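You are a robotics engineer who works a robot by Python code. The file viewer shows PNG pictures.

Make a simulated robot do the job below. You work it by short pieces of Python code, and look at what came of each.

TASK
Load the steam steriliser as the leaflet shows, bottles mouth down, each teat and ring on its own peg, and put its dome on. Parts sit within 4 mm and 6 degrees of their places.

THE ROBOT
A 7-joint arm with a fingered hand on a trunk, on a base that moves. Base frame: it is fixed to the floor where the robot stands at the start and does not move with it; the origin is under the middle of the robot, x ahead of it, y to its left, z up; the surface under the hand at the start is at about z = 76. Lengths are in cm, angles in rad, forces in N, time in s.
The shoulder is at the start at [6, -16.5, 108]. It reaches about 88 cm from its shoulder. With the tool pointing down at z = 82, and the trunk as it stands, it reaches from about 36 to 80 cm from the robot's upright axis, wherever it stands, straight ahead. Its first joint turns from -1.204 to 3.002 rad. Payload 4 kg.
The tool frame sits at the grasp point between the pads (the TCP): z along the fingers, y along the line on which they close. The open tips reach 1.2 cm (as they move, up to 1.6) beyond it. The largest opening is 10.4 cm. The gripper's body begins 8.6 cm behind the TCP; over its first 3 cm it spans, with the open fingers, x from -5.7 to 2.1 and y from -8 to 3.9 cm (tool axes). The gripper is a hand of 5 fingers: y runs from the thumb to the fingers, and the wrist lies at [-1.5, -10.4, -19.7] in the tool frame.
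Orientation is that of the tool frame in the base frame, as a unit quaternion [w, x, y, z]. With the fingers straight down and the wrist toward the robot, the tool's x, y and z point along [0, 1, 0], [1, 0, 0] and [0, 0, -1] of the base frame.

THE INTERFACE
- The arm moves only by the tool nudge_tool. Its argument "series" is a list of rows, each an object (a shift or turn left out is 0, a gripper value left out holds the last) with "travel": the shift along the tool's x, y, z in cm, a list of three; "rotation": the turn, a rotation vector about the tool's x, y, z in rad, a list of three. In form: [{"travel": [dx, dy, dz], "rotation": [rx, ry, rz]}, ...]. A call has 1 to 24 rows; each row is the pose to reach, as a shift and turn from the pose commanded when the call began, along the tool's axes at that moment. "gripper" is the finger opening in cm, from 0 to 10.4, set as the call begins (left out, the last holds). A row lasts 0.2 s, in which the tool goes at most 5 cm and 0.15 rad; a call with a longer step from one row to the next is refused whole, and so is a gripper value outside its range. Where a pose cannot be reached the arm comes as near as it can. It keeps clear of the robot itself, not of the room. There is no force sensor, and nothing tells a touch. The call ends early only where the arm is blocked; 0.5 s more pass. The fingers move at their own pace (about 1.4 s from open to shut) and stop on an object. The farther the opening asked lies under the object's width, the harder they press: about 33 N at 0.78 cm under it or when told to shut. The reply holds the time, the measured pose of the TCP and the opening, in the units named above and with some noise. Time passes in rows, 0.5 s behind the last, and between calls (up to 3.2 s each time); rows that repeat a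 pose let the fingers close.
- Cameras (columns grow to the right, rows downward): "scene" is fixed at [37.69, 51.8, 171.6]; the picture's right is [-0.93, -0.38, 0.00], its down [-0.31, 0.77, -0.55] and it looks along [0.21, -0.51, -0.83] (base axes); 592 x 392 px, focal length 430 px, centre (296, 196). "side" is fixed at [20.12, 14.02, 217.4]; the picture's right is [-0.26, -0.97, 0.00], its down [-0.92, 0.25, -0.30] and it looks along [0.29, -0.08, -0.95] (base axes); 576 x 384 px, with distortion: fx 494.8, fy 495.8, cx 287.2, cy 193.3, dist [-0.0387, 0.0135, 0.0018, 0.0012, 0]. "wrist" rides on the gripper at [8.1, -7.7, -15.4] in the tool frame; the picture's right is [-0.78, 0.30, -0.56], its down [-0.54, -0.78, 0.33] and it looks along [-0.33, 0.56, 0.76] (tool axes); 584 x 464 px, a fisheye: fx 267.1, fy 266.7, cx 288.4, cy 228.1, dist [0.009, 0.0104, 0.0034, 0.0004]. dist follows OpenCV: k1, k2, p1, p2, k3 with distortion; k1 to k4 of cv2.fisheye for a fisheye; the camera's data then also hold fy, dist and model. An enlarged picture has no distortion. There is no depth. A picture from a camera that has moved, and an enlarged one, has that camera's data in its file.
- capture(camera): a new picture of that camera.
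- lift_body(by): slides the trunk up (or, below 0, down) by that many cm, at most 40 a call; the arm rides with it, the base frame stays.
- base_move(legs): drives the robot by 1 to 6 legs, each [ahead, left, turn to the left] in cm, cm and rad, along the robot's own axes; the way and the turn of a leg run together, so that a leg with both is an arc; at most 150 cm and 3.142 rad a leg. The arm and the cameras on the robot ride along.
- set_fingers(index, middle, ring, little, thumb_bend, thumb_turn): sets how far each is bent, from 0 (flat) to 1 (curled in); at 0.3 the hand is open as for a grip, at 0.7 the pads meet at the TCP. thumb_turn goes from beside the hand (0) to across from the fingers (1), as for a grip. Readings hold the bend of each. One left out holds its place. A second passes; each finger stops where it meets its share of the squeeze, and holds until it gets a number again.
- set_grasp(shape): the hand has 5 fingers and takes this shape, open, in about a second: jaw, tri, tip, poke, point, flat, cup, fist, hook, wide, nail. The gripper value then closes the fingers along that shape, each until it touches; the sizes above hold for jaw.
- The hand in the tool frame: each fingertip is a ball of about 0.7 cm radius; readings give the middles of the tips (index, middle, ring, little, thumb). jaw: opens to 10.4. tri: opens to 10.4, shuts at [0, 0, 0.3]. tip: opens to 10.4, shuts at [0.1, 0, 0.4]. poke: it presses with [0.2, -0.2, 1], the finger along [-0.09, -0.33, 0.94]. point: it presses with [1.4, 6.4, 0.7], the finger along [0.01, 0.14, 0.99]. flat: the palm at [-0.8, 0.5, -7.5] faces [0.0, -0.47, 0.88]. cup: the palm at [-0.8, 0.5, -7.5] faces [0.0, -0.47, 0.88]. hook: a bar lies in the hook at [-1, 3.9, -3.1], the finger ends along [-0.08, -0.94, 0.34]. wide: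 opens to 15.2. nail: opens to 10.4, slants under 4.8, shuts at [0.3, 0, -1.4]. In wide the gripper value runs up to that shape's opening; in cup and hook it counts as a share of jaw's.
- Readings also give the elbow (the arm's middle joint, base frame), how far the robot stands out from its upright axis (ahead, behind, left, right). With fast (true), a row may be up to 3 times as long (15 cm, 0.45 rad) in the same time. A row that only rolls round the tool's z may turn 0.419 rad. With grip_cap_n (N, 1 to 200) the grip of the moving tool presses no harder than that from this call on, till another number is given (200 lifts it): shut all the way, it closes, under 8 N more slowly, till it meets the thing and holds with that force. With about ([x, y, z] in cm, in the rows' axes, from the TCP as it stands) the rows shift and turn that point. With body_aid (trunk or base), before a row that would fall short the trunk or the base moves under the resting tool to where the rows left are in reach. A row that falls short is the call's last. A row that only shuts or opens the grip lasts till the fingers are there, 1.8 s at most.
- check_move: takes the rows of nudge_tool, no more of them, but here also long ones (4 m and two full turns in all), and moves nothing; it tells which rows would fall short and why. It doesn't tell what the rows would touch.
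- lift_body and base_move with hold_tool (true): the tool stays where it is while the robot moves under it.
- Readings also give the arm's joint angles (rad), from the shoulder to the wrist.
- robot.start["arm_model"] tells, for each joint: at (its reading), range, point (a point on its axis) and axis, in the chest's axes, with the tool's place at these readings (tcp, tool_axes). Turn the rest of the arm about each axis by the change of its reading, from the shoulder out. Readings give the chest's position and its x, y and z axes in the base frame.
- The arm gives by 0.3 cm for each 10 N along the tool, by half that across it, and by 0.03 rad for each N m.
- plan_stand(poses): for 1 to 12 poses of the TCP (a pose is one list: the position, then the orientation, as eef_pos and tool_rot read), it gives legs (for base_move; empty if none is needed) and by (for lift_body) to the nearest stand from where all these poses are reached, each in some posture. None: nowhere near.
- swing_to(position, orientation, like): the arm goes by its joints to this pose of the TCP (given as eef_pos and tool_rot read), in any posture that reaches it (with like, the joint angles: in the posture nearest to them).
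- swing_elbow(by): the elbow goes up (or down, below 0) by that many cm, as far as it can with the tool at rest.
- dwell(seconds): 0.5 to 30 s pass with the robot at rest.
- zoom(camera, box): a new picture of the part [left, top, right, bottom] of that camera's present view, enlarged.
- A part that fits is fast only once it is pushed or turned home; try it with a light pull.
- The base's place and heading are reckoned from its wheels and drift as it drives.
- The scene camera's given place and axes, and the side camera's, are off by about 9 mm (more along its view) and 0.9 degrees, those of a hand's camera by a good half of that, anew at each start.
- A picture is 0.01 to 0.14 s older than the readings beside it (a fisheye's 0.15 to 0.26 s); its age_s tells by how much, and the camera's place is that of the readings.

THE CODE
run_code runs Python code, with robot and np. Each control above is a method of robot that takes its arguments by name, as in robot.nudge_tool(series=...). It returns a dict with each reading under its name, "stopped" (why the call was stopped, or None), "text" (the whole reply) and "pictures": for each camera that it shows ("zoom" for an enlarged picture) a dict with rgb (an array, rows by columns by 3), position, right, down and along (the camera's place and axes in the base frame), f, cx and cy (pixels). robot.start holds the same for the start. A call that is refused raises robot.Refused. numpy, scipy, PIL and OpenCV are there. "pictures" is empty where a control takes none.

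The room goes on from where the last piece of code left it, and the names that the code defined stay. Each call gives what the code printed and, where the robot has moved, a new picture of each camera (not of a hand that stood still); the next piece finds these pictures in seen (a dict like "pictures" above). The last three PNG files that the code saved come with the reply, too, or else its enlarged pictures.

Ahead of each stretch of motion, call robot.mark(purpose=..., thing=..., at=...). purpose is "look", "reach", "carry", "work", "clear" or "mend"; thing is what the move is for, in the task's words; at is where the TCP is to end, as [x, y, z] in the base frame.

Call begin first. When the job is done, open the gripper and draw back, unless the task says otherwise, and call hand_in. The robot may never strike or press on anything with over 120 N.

Request:
begin()

```text
The code runs in /workdir/runs/start0.
time: 0.0
eef_pos: [52.06, -3.4, 107.4]
tool_rot: [-0.001, 0.707, 0.707, -0.001]
opening: 10.38
shape: jaw
bend: [0.3, 0.3, 0.3, 0.3, 0.3, 0.97]
fingertips: [[0.64, 5.83, 0.26], [-1.11, 5.86, 0.41], [-2.8, 5.97, -0.03], [-4.3, 5.65, -1.91], [-0.01, -5.91, 0.18]]
joint angles: [1.717, 0.555, -1.134, 1.89, -1.936, 1.836, -1.95]
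elbow: [35.42, -32.73, 113.33]
trunk travel left (down, up): [-57.5, 33.5]
robot x, y, heading: [-0.07, -0.06, 0.004]
stands out: [59.7, 24.0, 24.0, 40.4]
chest position: [0.32, -0.28, 107.99]
chest axes: [[1.0, 0.0, -0.0027], [0.0, 1.0, 0.002], [0.0027, -0.002, 1.0]]
at 0 s; pictures: scene, wrist, side
```

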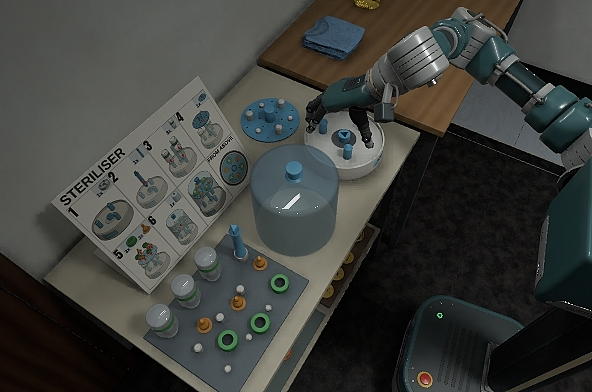

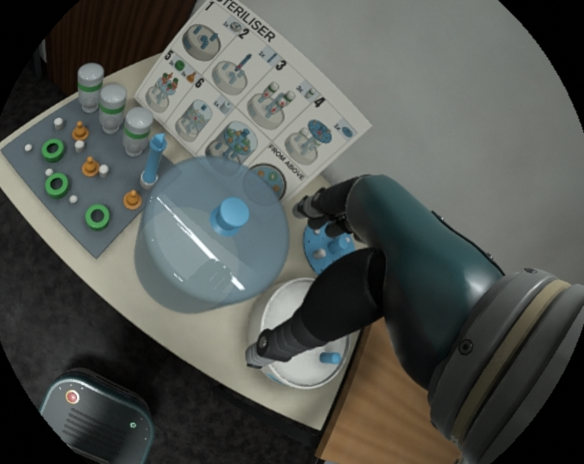

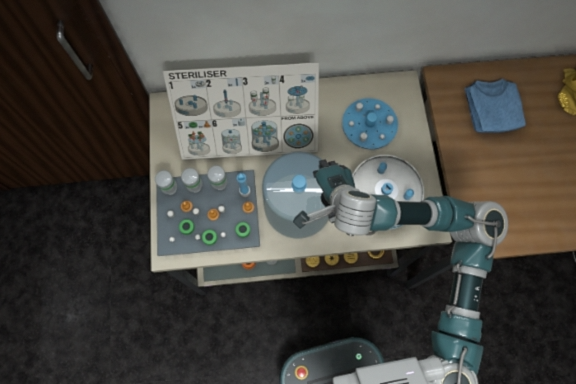

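```python
from PIL import Image
import cv2, json
print(robot.start.keys())
print(robot.start['arm_model'])
def save(p,name,s=1):
    im=Image.fromarray(p['rgb'])
    if s!=1: im=im.resize((int(im.width*s),int(im.height*s)),Image.LANCZOS)
    im.save(name)
for k,p in robot.start['pictures'].items():
    print(k,{a:b for a,b in p.items() if a!='rgb'})
r=robot.zoom(camera='side',box=[160,55,325,165]); z1=r['pictures']['zoom']; print(z1['rgb'].shape,{a:b for a,b in z1.items() if a!='rgb'})
r=robot.zoom(camera='scene',box=[45,70,265,300]); z2=r['pictures']['zoom']
save(z1,'a.png',2);save(z2,'b.png',2)
```

```text
dict_keys(['stopped', 'text', 'time', 'eef_pos', 'tool_rot', 'opening', 'shape', 'bend', 'fingertips', 'joint angles', 'elbow', 'trunk travel left (down, up)', 'robot x, y, heading', 'stands out', 'chest position', 'chest axes', 'pictures', 'arm_model'])
{'at': [1.71723, 0.55414, -1.13516, 1.88932, -1.9354, 1.83644, -1.94953], 'range': [[-1.15192, 2.96706], [-0.40143, 2.56563], [-2.56563, 2.56563], [0.03491, 2.51327], [-2.86234, 2.86234], [-2.00713, 2.00713], [-3.00197, 3.00197]], 'point': [[5.7, -9.29, 0.02], [5.7, -16.29, 0.04], [14.28, -21.65, 1.34], [35.11, -32.63, 5.34], [38.25, -23.95, 10.21], [40.97, -4.41, 19.4], [44.3, -4.42, 15.03]], 'axis': [[0.0, -1.0, 0.002], [0.1486, -0.002, -0.9889], [0.8409, -0.526, 0.1274], [-0.3543, -0.3572, 0.8642], [0.1251, 0.8978, 0.4223], [-0.7395, 0.3681, -0.5636], [0.6054, -0.0024, -0.7959]], 'slides': [False, False, False, False, False, False, False], 'tcp': [51.5, -2.97, -0.28], 'tool_axes': [[0.0, 1.0, -0.003], [1.0, 0.0, 0.0045], [0.0045, -0.003, -1.0]]}
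scene {'position': array([ 37.69,  51.8 , 171.6 ]), 'right': array([-0.9266, -0.3759,  0.    ]), 'down': array([-0.3136,  0.773 , -0.5515]), 'along': array([ 0.2073, -0.511 , -0.8342]), 'f': 429.6, 'cx': 296.0, 'cy': 196.0, 'age_s': 0.104}
wrist {'position': array([ 44.61,   4.73, 122.96]), 'right': array([ 0.2969, -0.7765,  0.5557]), 'down': array([-0.7773, -0.5347, -0.3318]), 'along': array([ 0.5547, -0.3334, -0.7623]), 'f': 267.1, 'cx': 288.4, 'cy': 228.1, 'fy': 266.7, 'dist': array([0.009 , 0.0104, 0.0034, 0.0004]), 'model': 'fisheye', 'age_s': 0.201}
side {'position': array([ 20.12,  14.02, 217.4 ]), 'right': array([-0.258 , -0.9661,  0.    ]), 'down': array([-0.9221,  0.2463, -0.2984]), 'along': array([ 0.2883, -0.077 , -0.9544]), 'f': 494.8, 'cx': 287.2, 'cy': 193.3, 'fy': 495.8, 'dist': array([-0.0387,  0.0135,  0.0018,  0.0012,  0.    ]), 'model': 'radial', 'age_s': 0.082}
(384, 576, 3) {'position': array([ 20.12,  14.02, 217.4 ]), 'right': array([-0.258 , -0.9661,  0.    ]), 'down': array([-0.9221,  0.2463, -0.2984]), 'along': array([ 0.2883, -0.077 , -0.9544]), 'f': 1714.0, 'cx': 444.3, 'cy': 481.7, 'age_s': 0.082}
at 0 s; pictures: a.png, b.png
```

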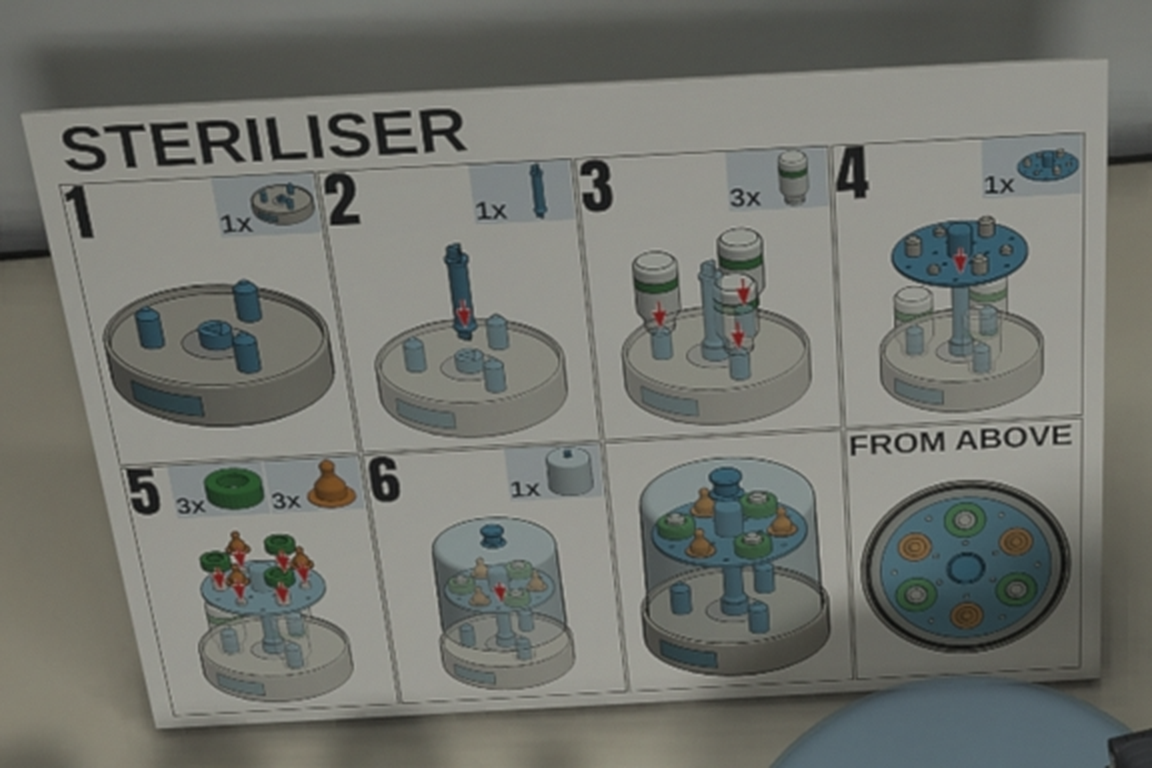

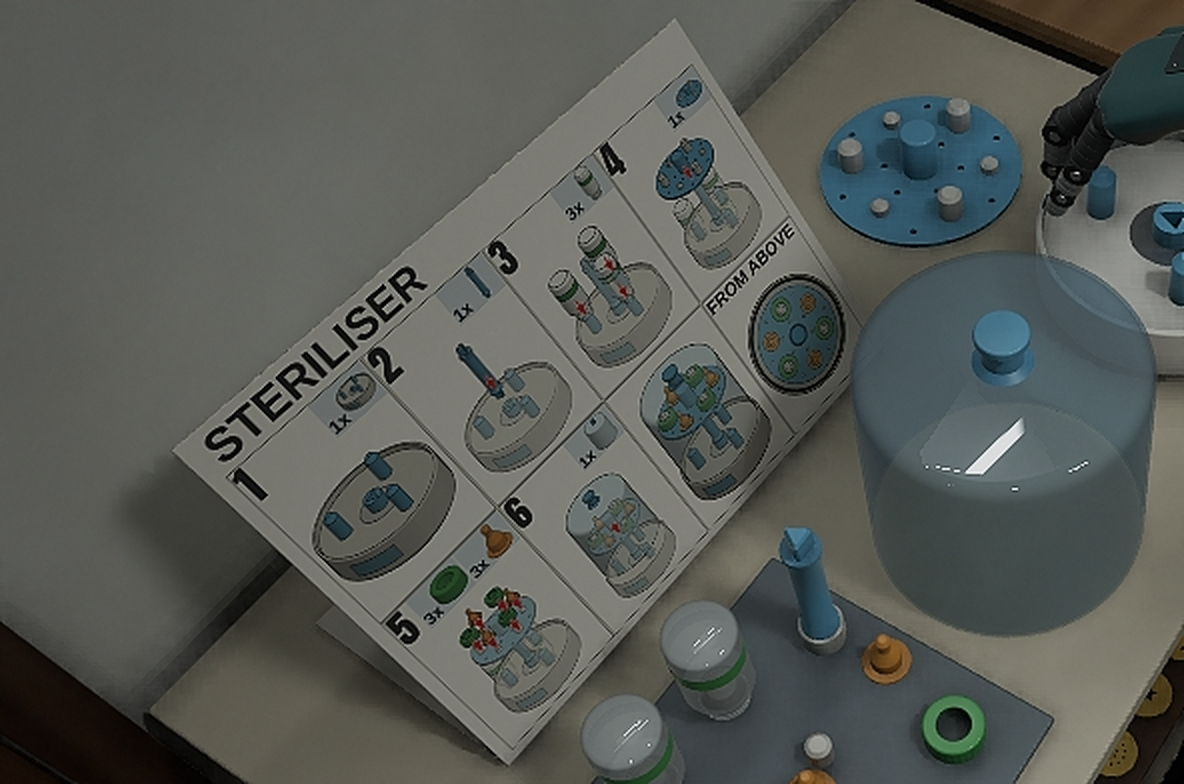

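```python
def Z(cam,box,name=None,s=2,gain=1.3):
    p=robot.zoom(camera=cam,box=[float(b) for b in box])['pictures']['zoom']
    if name:
        im=Image.fromarray(np.clip(p['rgb']*gain,0,255).astype(np.uint8))
        im=im.resize((int(im.width*s),int(im.height*s)),Image.LANCZOS); im.save(name)
    return p
a=Z('side',[168,72,246,124],'a.png',gain=1.6)
b=Z('side',[240,70,321,124],'b.png',gain=1.6)
c=Z('side',[240,108,321,162],'c.png',gain=1.6)
print(a['f'],b['f'])
```

```text
3619.3 3498.3
at 0 s; pictures: a.png, b.png, c.png
```

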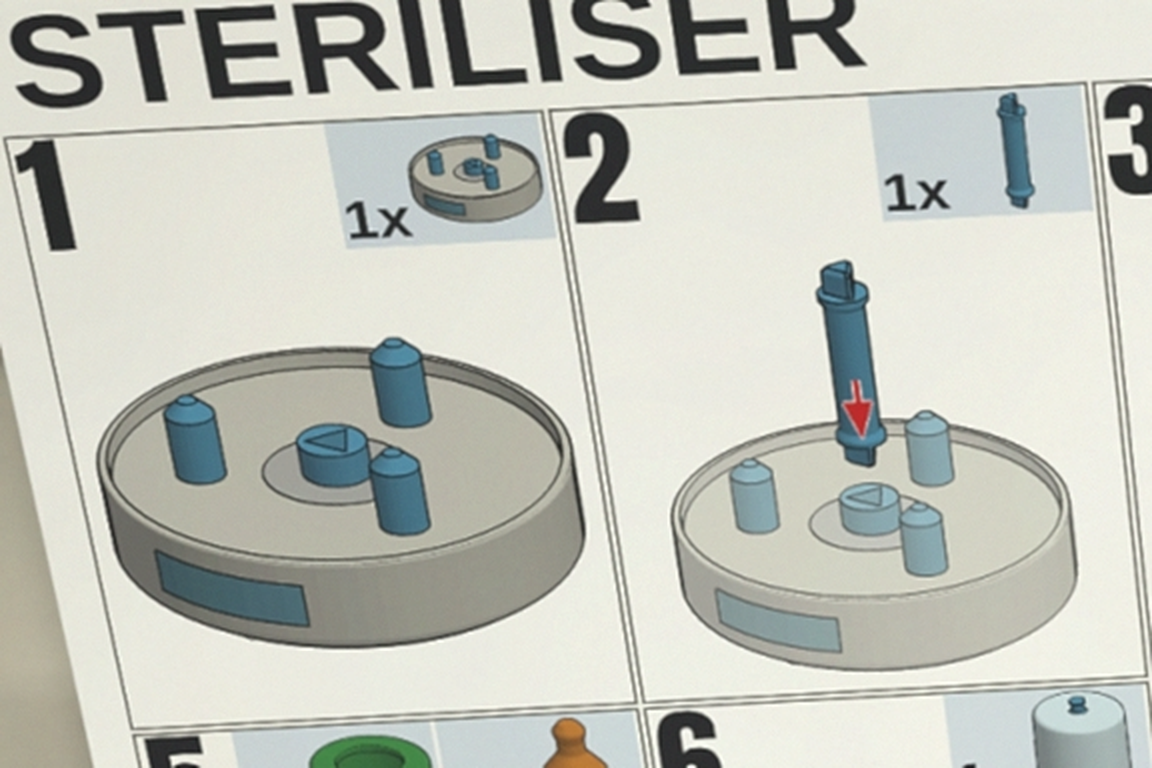

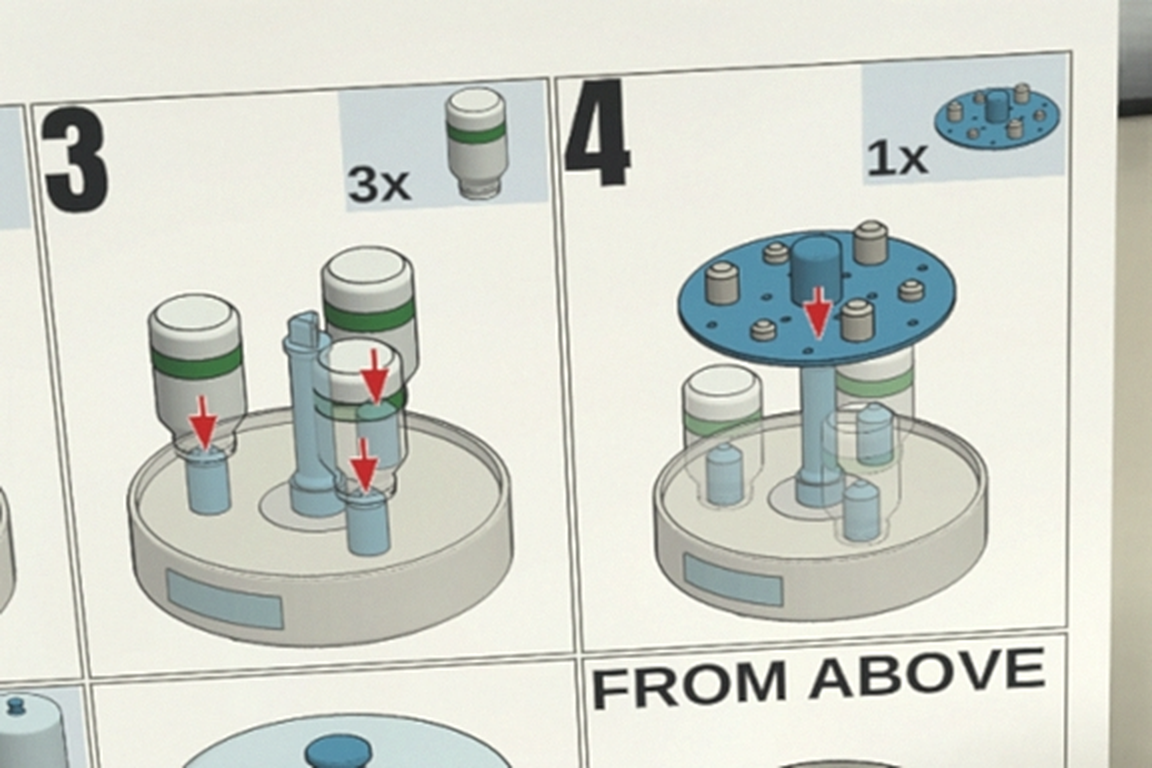

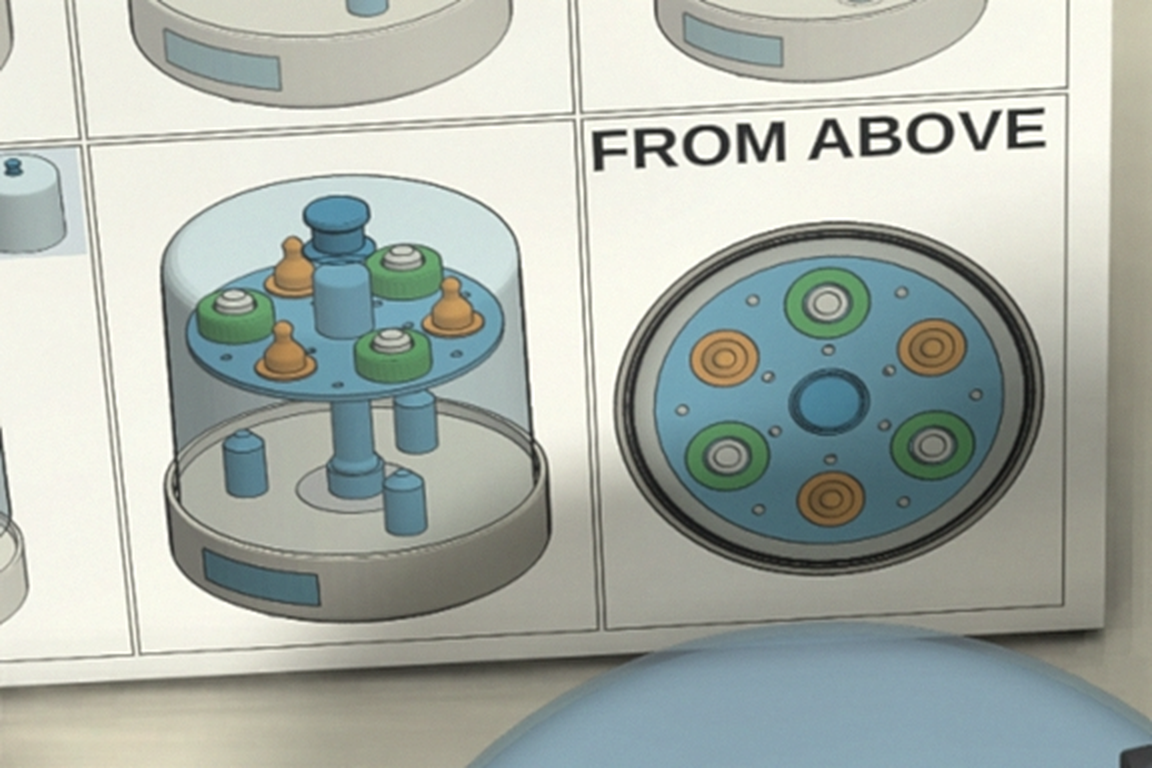

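```python
a=Z('scene',[135,215,315,385],'a.png')
b=Z('scene',[290,105,395,185],'b.png')
c=Z('scene',[225,85,320,150],'c.png')
```

```text
at 0 s; pictures: a.png, b.png, c.png
```

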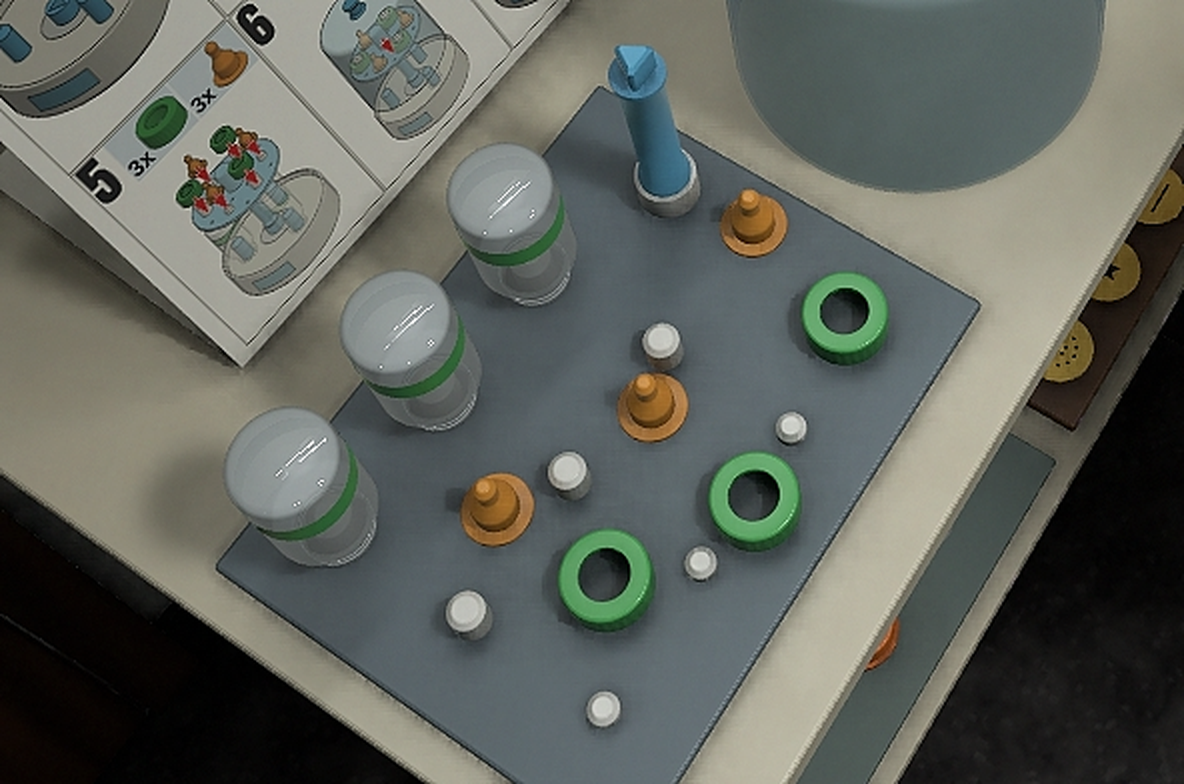

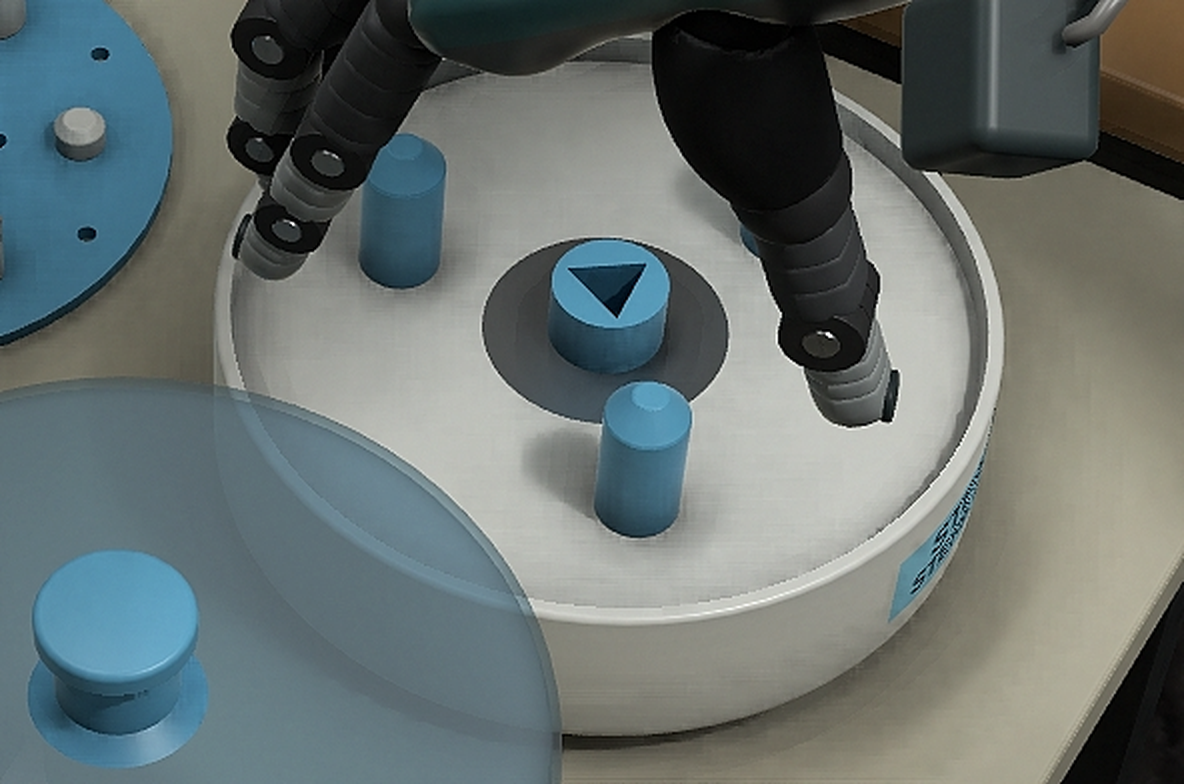

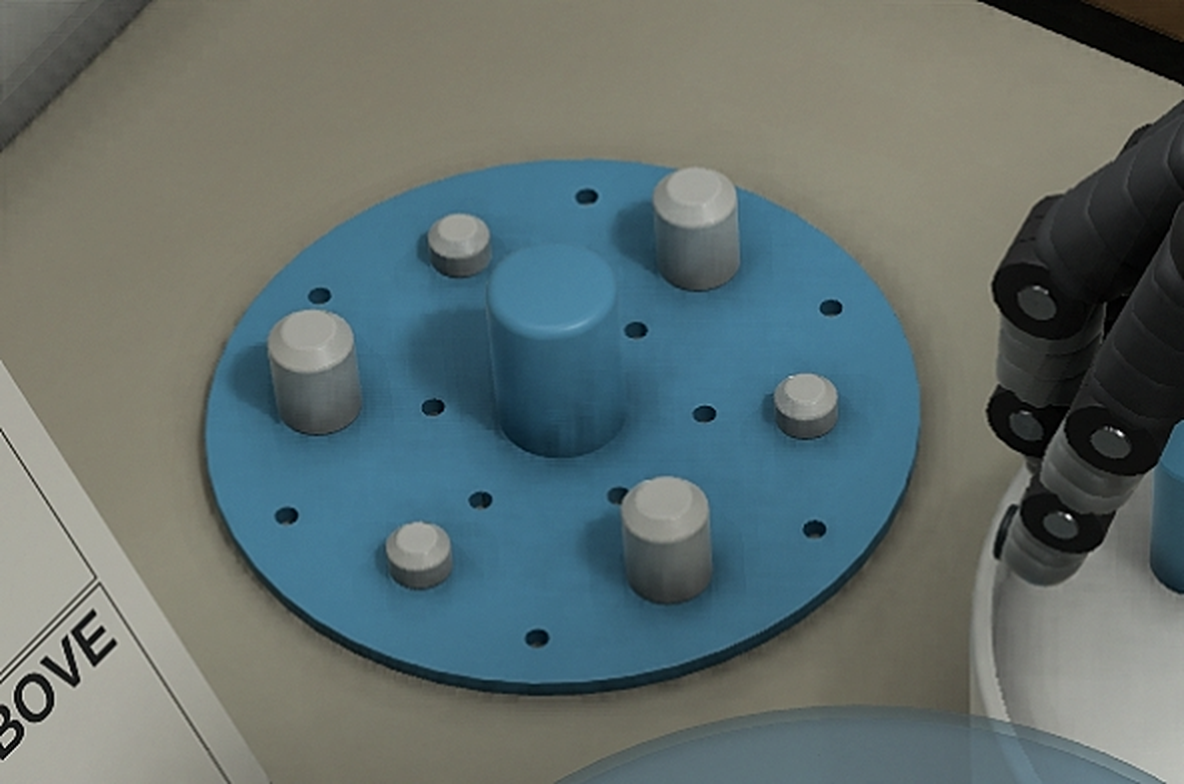

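```python
a=Z('side',[145,160,275,260],'a.png')
b=Z('side',[340,145,436,215],'b.png')
c=Z('side',[322,90,418,154],'c.png')
```

```text
at 0 s; pictures: a.png, b.png, c.png
```

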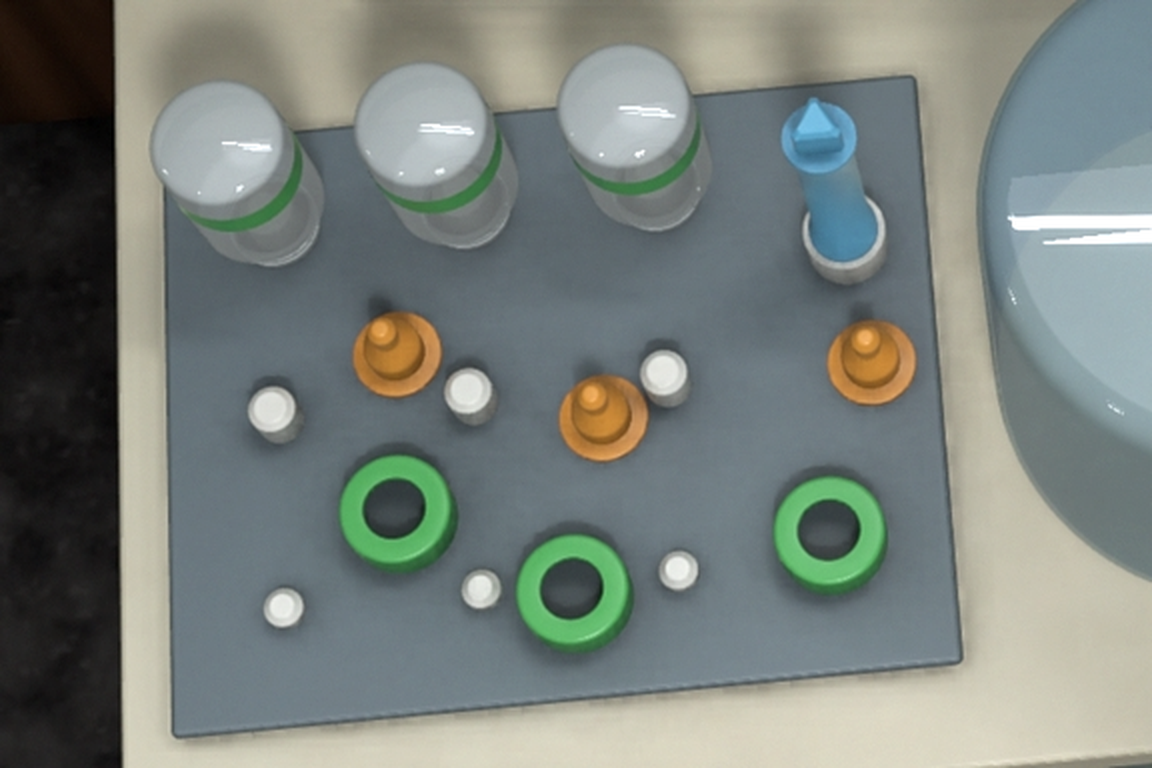

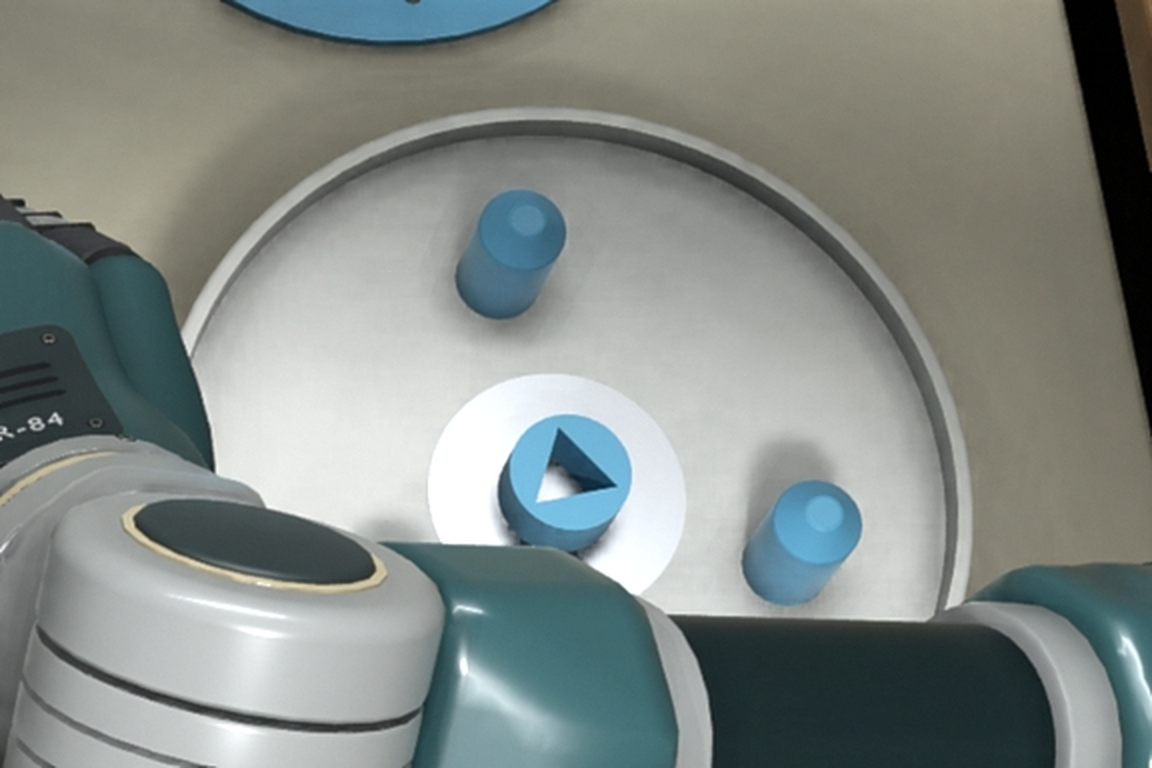

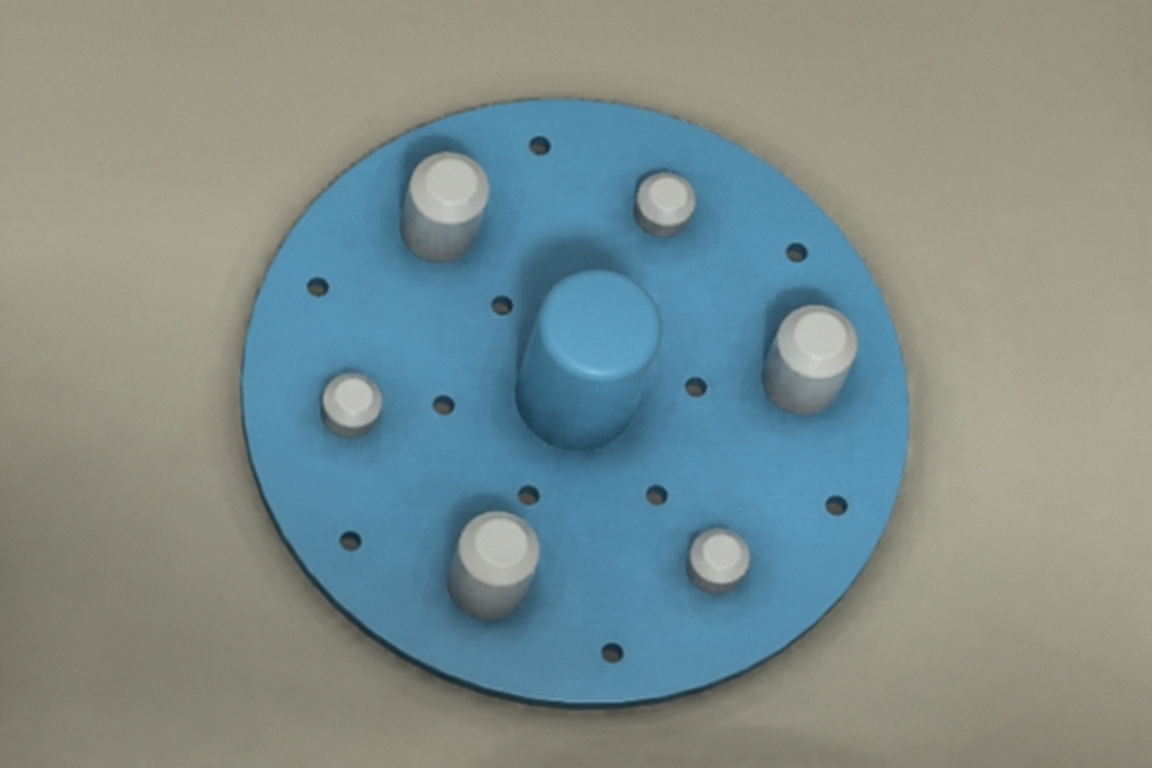

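```python
import time,os
print(os.cpu_count())
a=Z('wrist',[0,50,190,270],'a.png')
print({k:v for k,v in a.items() if k!='rgb'},a['rgb'].shape)
b=Z('wrist',[220,170,400,400],'b.png')
c=Z('scene',[290,60,420,160],'c.png',gain=1.8)
```

```text
2
{'position': array([ 44.61,   4.73, 122.96]), 'right': array([ 0.2969, -0.7765,  0.5557]), 'down': array([-0.7773, -0.5347, -0.3318]), 'along': array([ 0.5547, -0.3334, -0.7623]), 'f': 243.2, 'cx': 521.3, 'cy': 521.3, 'age_s': 0.201} (584, 584, 3)
at 0 s; pictures: a.png, b.png, c.png
```

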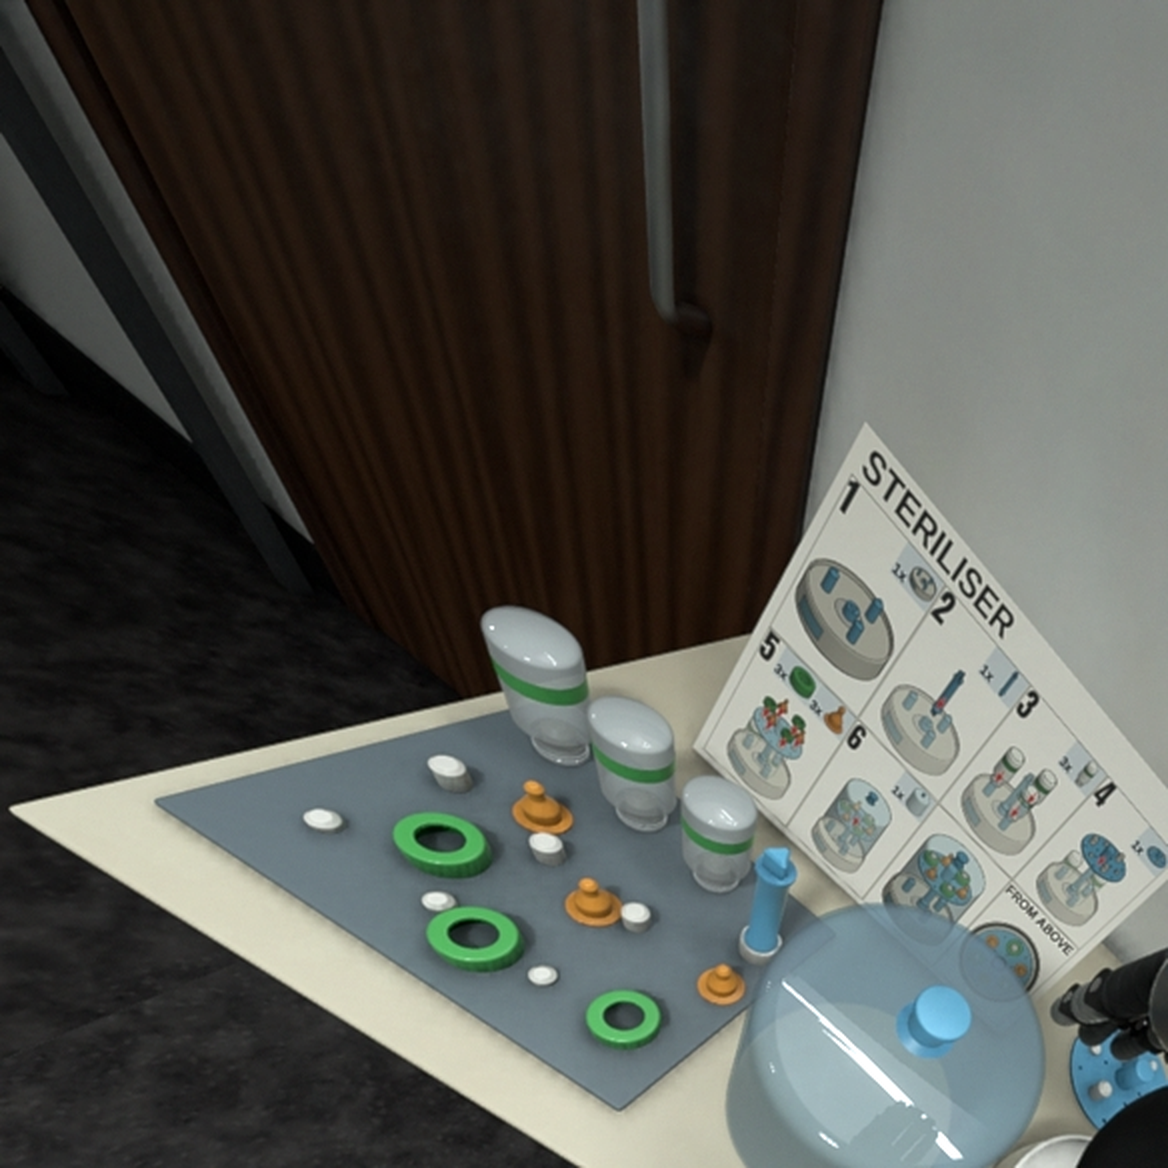

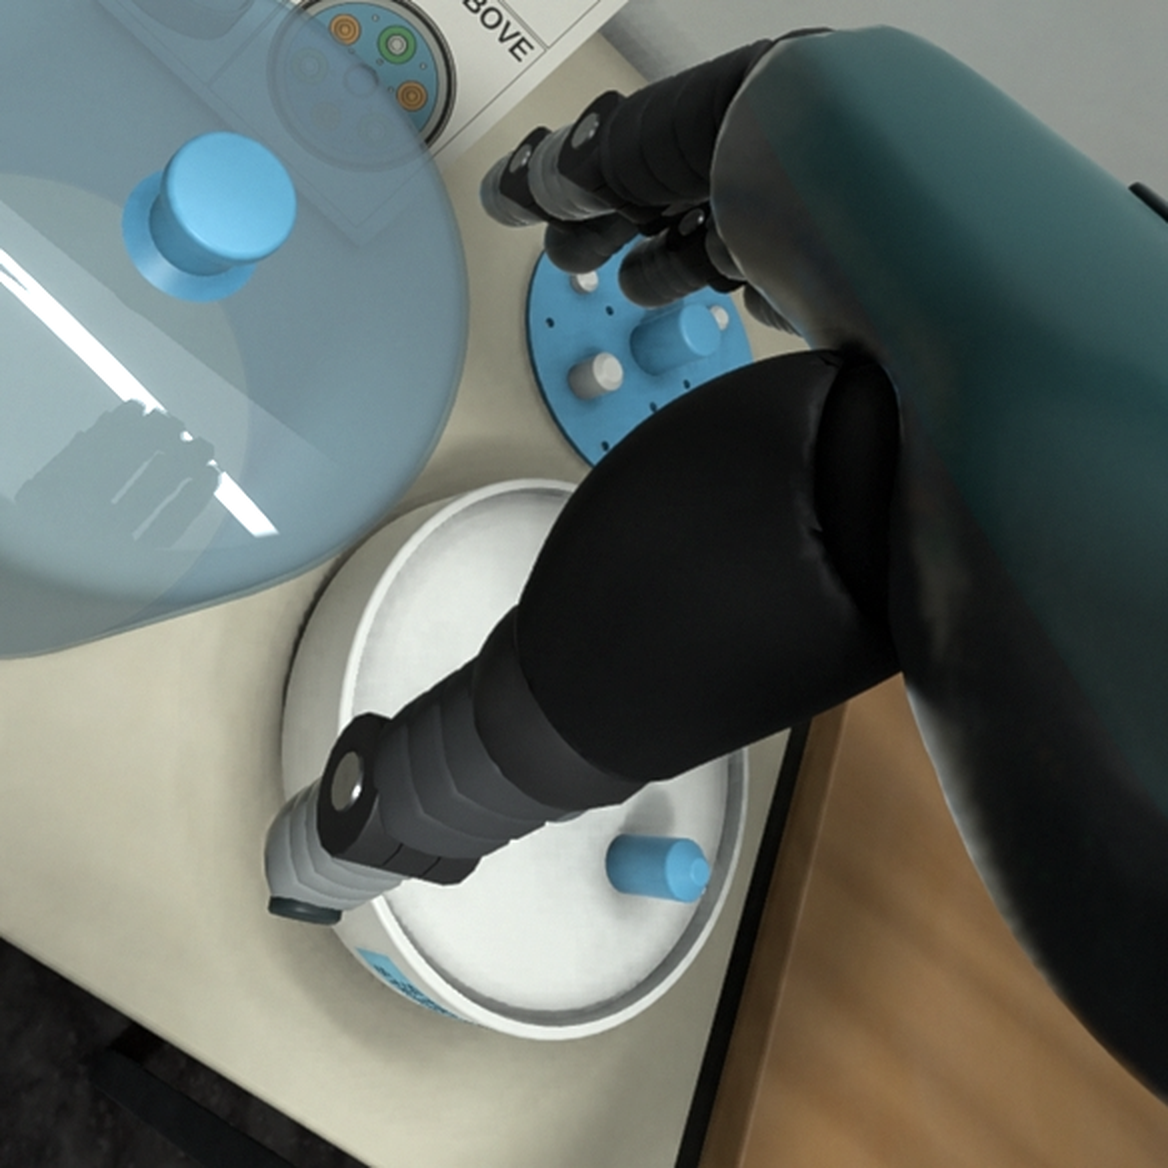

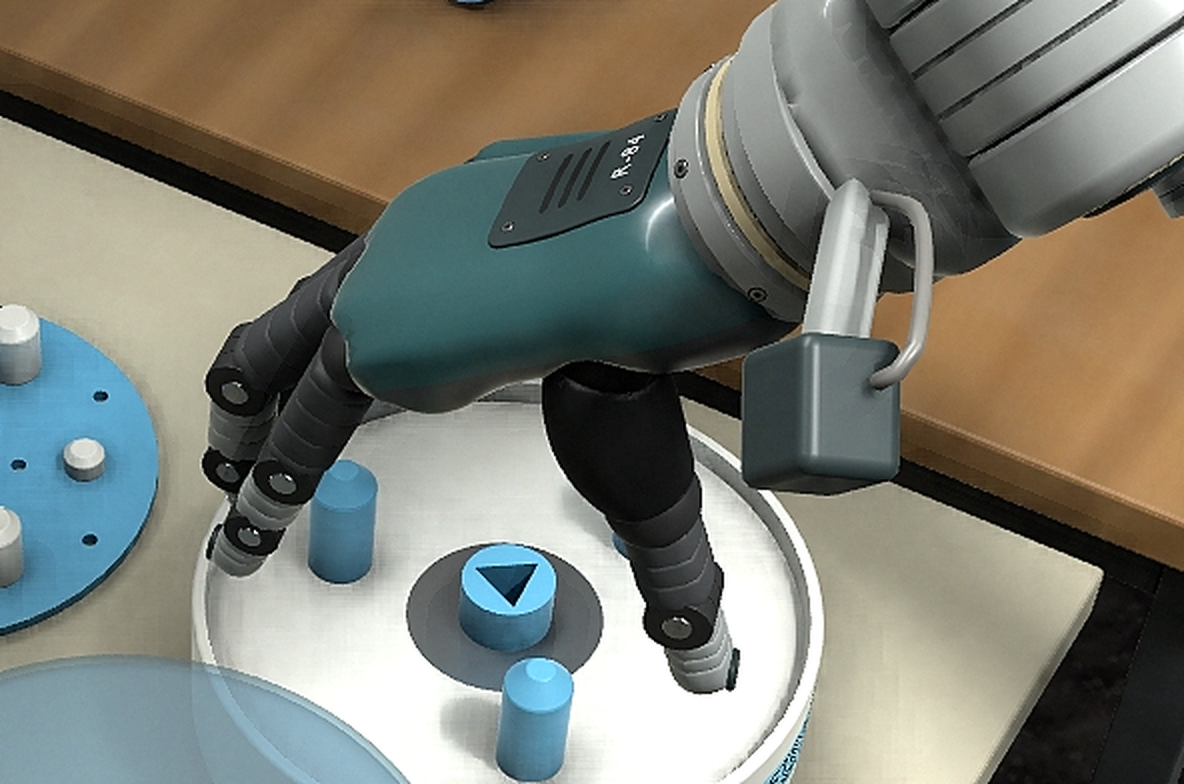

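```python
from scipy.spatial.transform import Rotation as Rot
from scipy.optimize import least_squares
np.set_printoptions(precision=3,suppress=True,linewidth=160)
PIC={}
STATE={'r':robot.start}
def q2R(q): return Rot.from_quat([q[1],q[2],q[3],q[0]]).as_matrix()
def R2q(R):
    q=Rot.from_matrix(R).as_quat(); return [float(q[3]),float(q[0]),float(q[1]),float(q[2])]
POSEID=[0]
def ZZ(key,cam,box,name=None,s=2,gain=1.3):
    r=robot.zoom(camera=cam,box=[float(b) for b in box]); p=r['pictures']['zoom']
    p['cam']=cam; p['pose']=POSEID[0]; p['r']={k:v for k,v in r.items() if k not in('pictures',)}
    PIC[key]=p
    if name: show(key,name,s,gain)
    return p
def show(key,name,s=2,gain=1.3):
    p=PIC[key]
    im=Image.fromarray(np.clip(p['rgb']*gain,0,255).astype(np.uint8))
    im=im.resize((int(im.width*s),int(im.height*s)),Image.LANCZOS); im.save(name)
ZZ('sc_mat','scene',[135,215,315,385]);ZZ('sc_base','scene',[290,105,395,185]);ZZ('sc_tray','scene',[225,85,320,150]);ZZ('sc_leaf','scene',[45,70,265,300]);ZZ('sc_hand','scene',[290,60,420,160])
ZZ('si_mat','side',[145,160,275,260]);ZZ('si_base','side',[340,145,436,215]);ZZ('si_tray','side',[322,90,418,154]);ZZ('si_leaf','side',[160,55,325,165])
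ZZ('w0_mat','wrist',[0,50,190,270]);ZZ('w0_base','wrist',[220,170,400,400])
print(PIC['sc_mat']['r'])
ZZ('si_hand','side',[255,145,405,245],'a.png')
ZZ('sc_dome','scene',[215,140,395,260],'b.png')
```

```text
{'stopped': None, 'text': '2.31 times; it has an f, cx and cy of its own', '2.31 times; it has an f, cx and cy of its own': ''}
at 0 s; pictures: a.png, b.png
```

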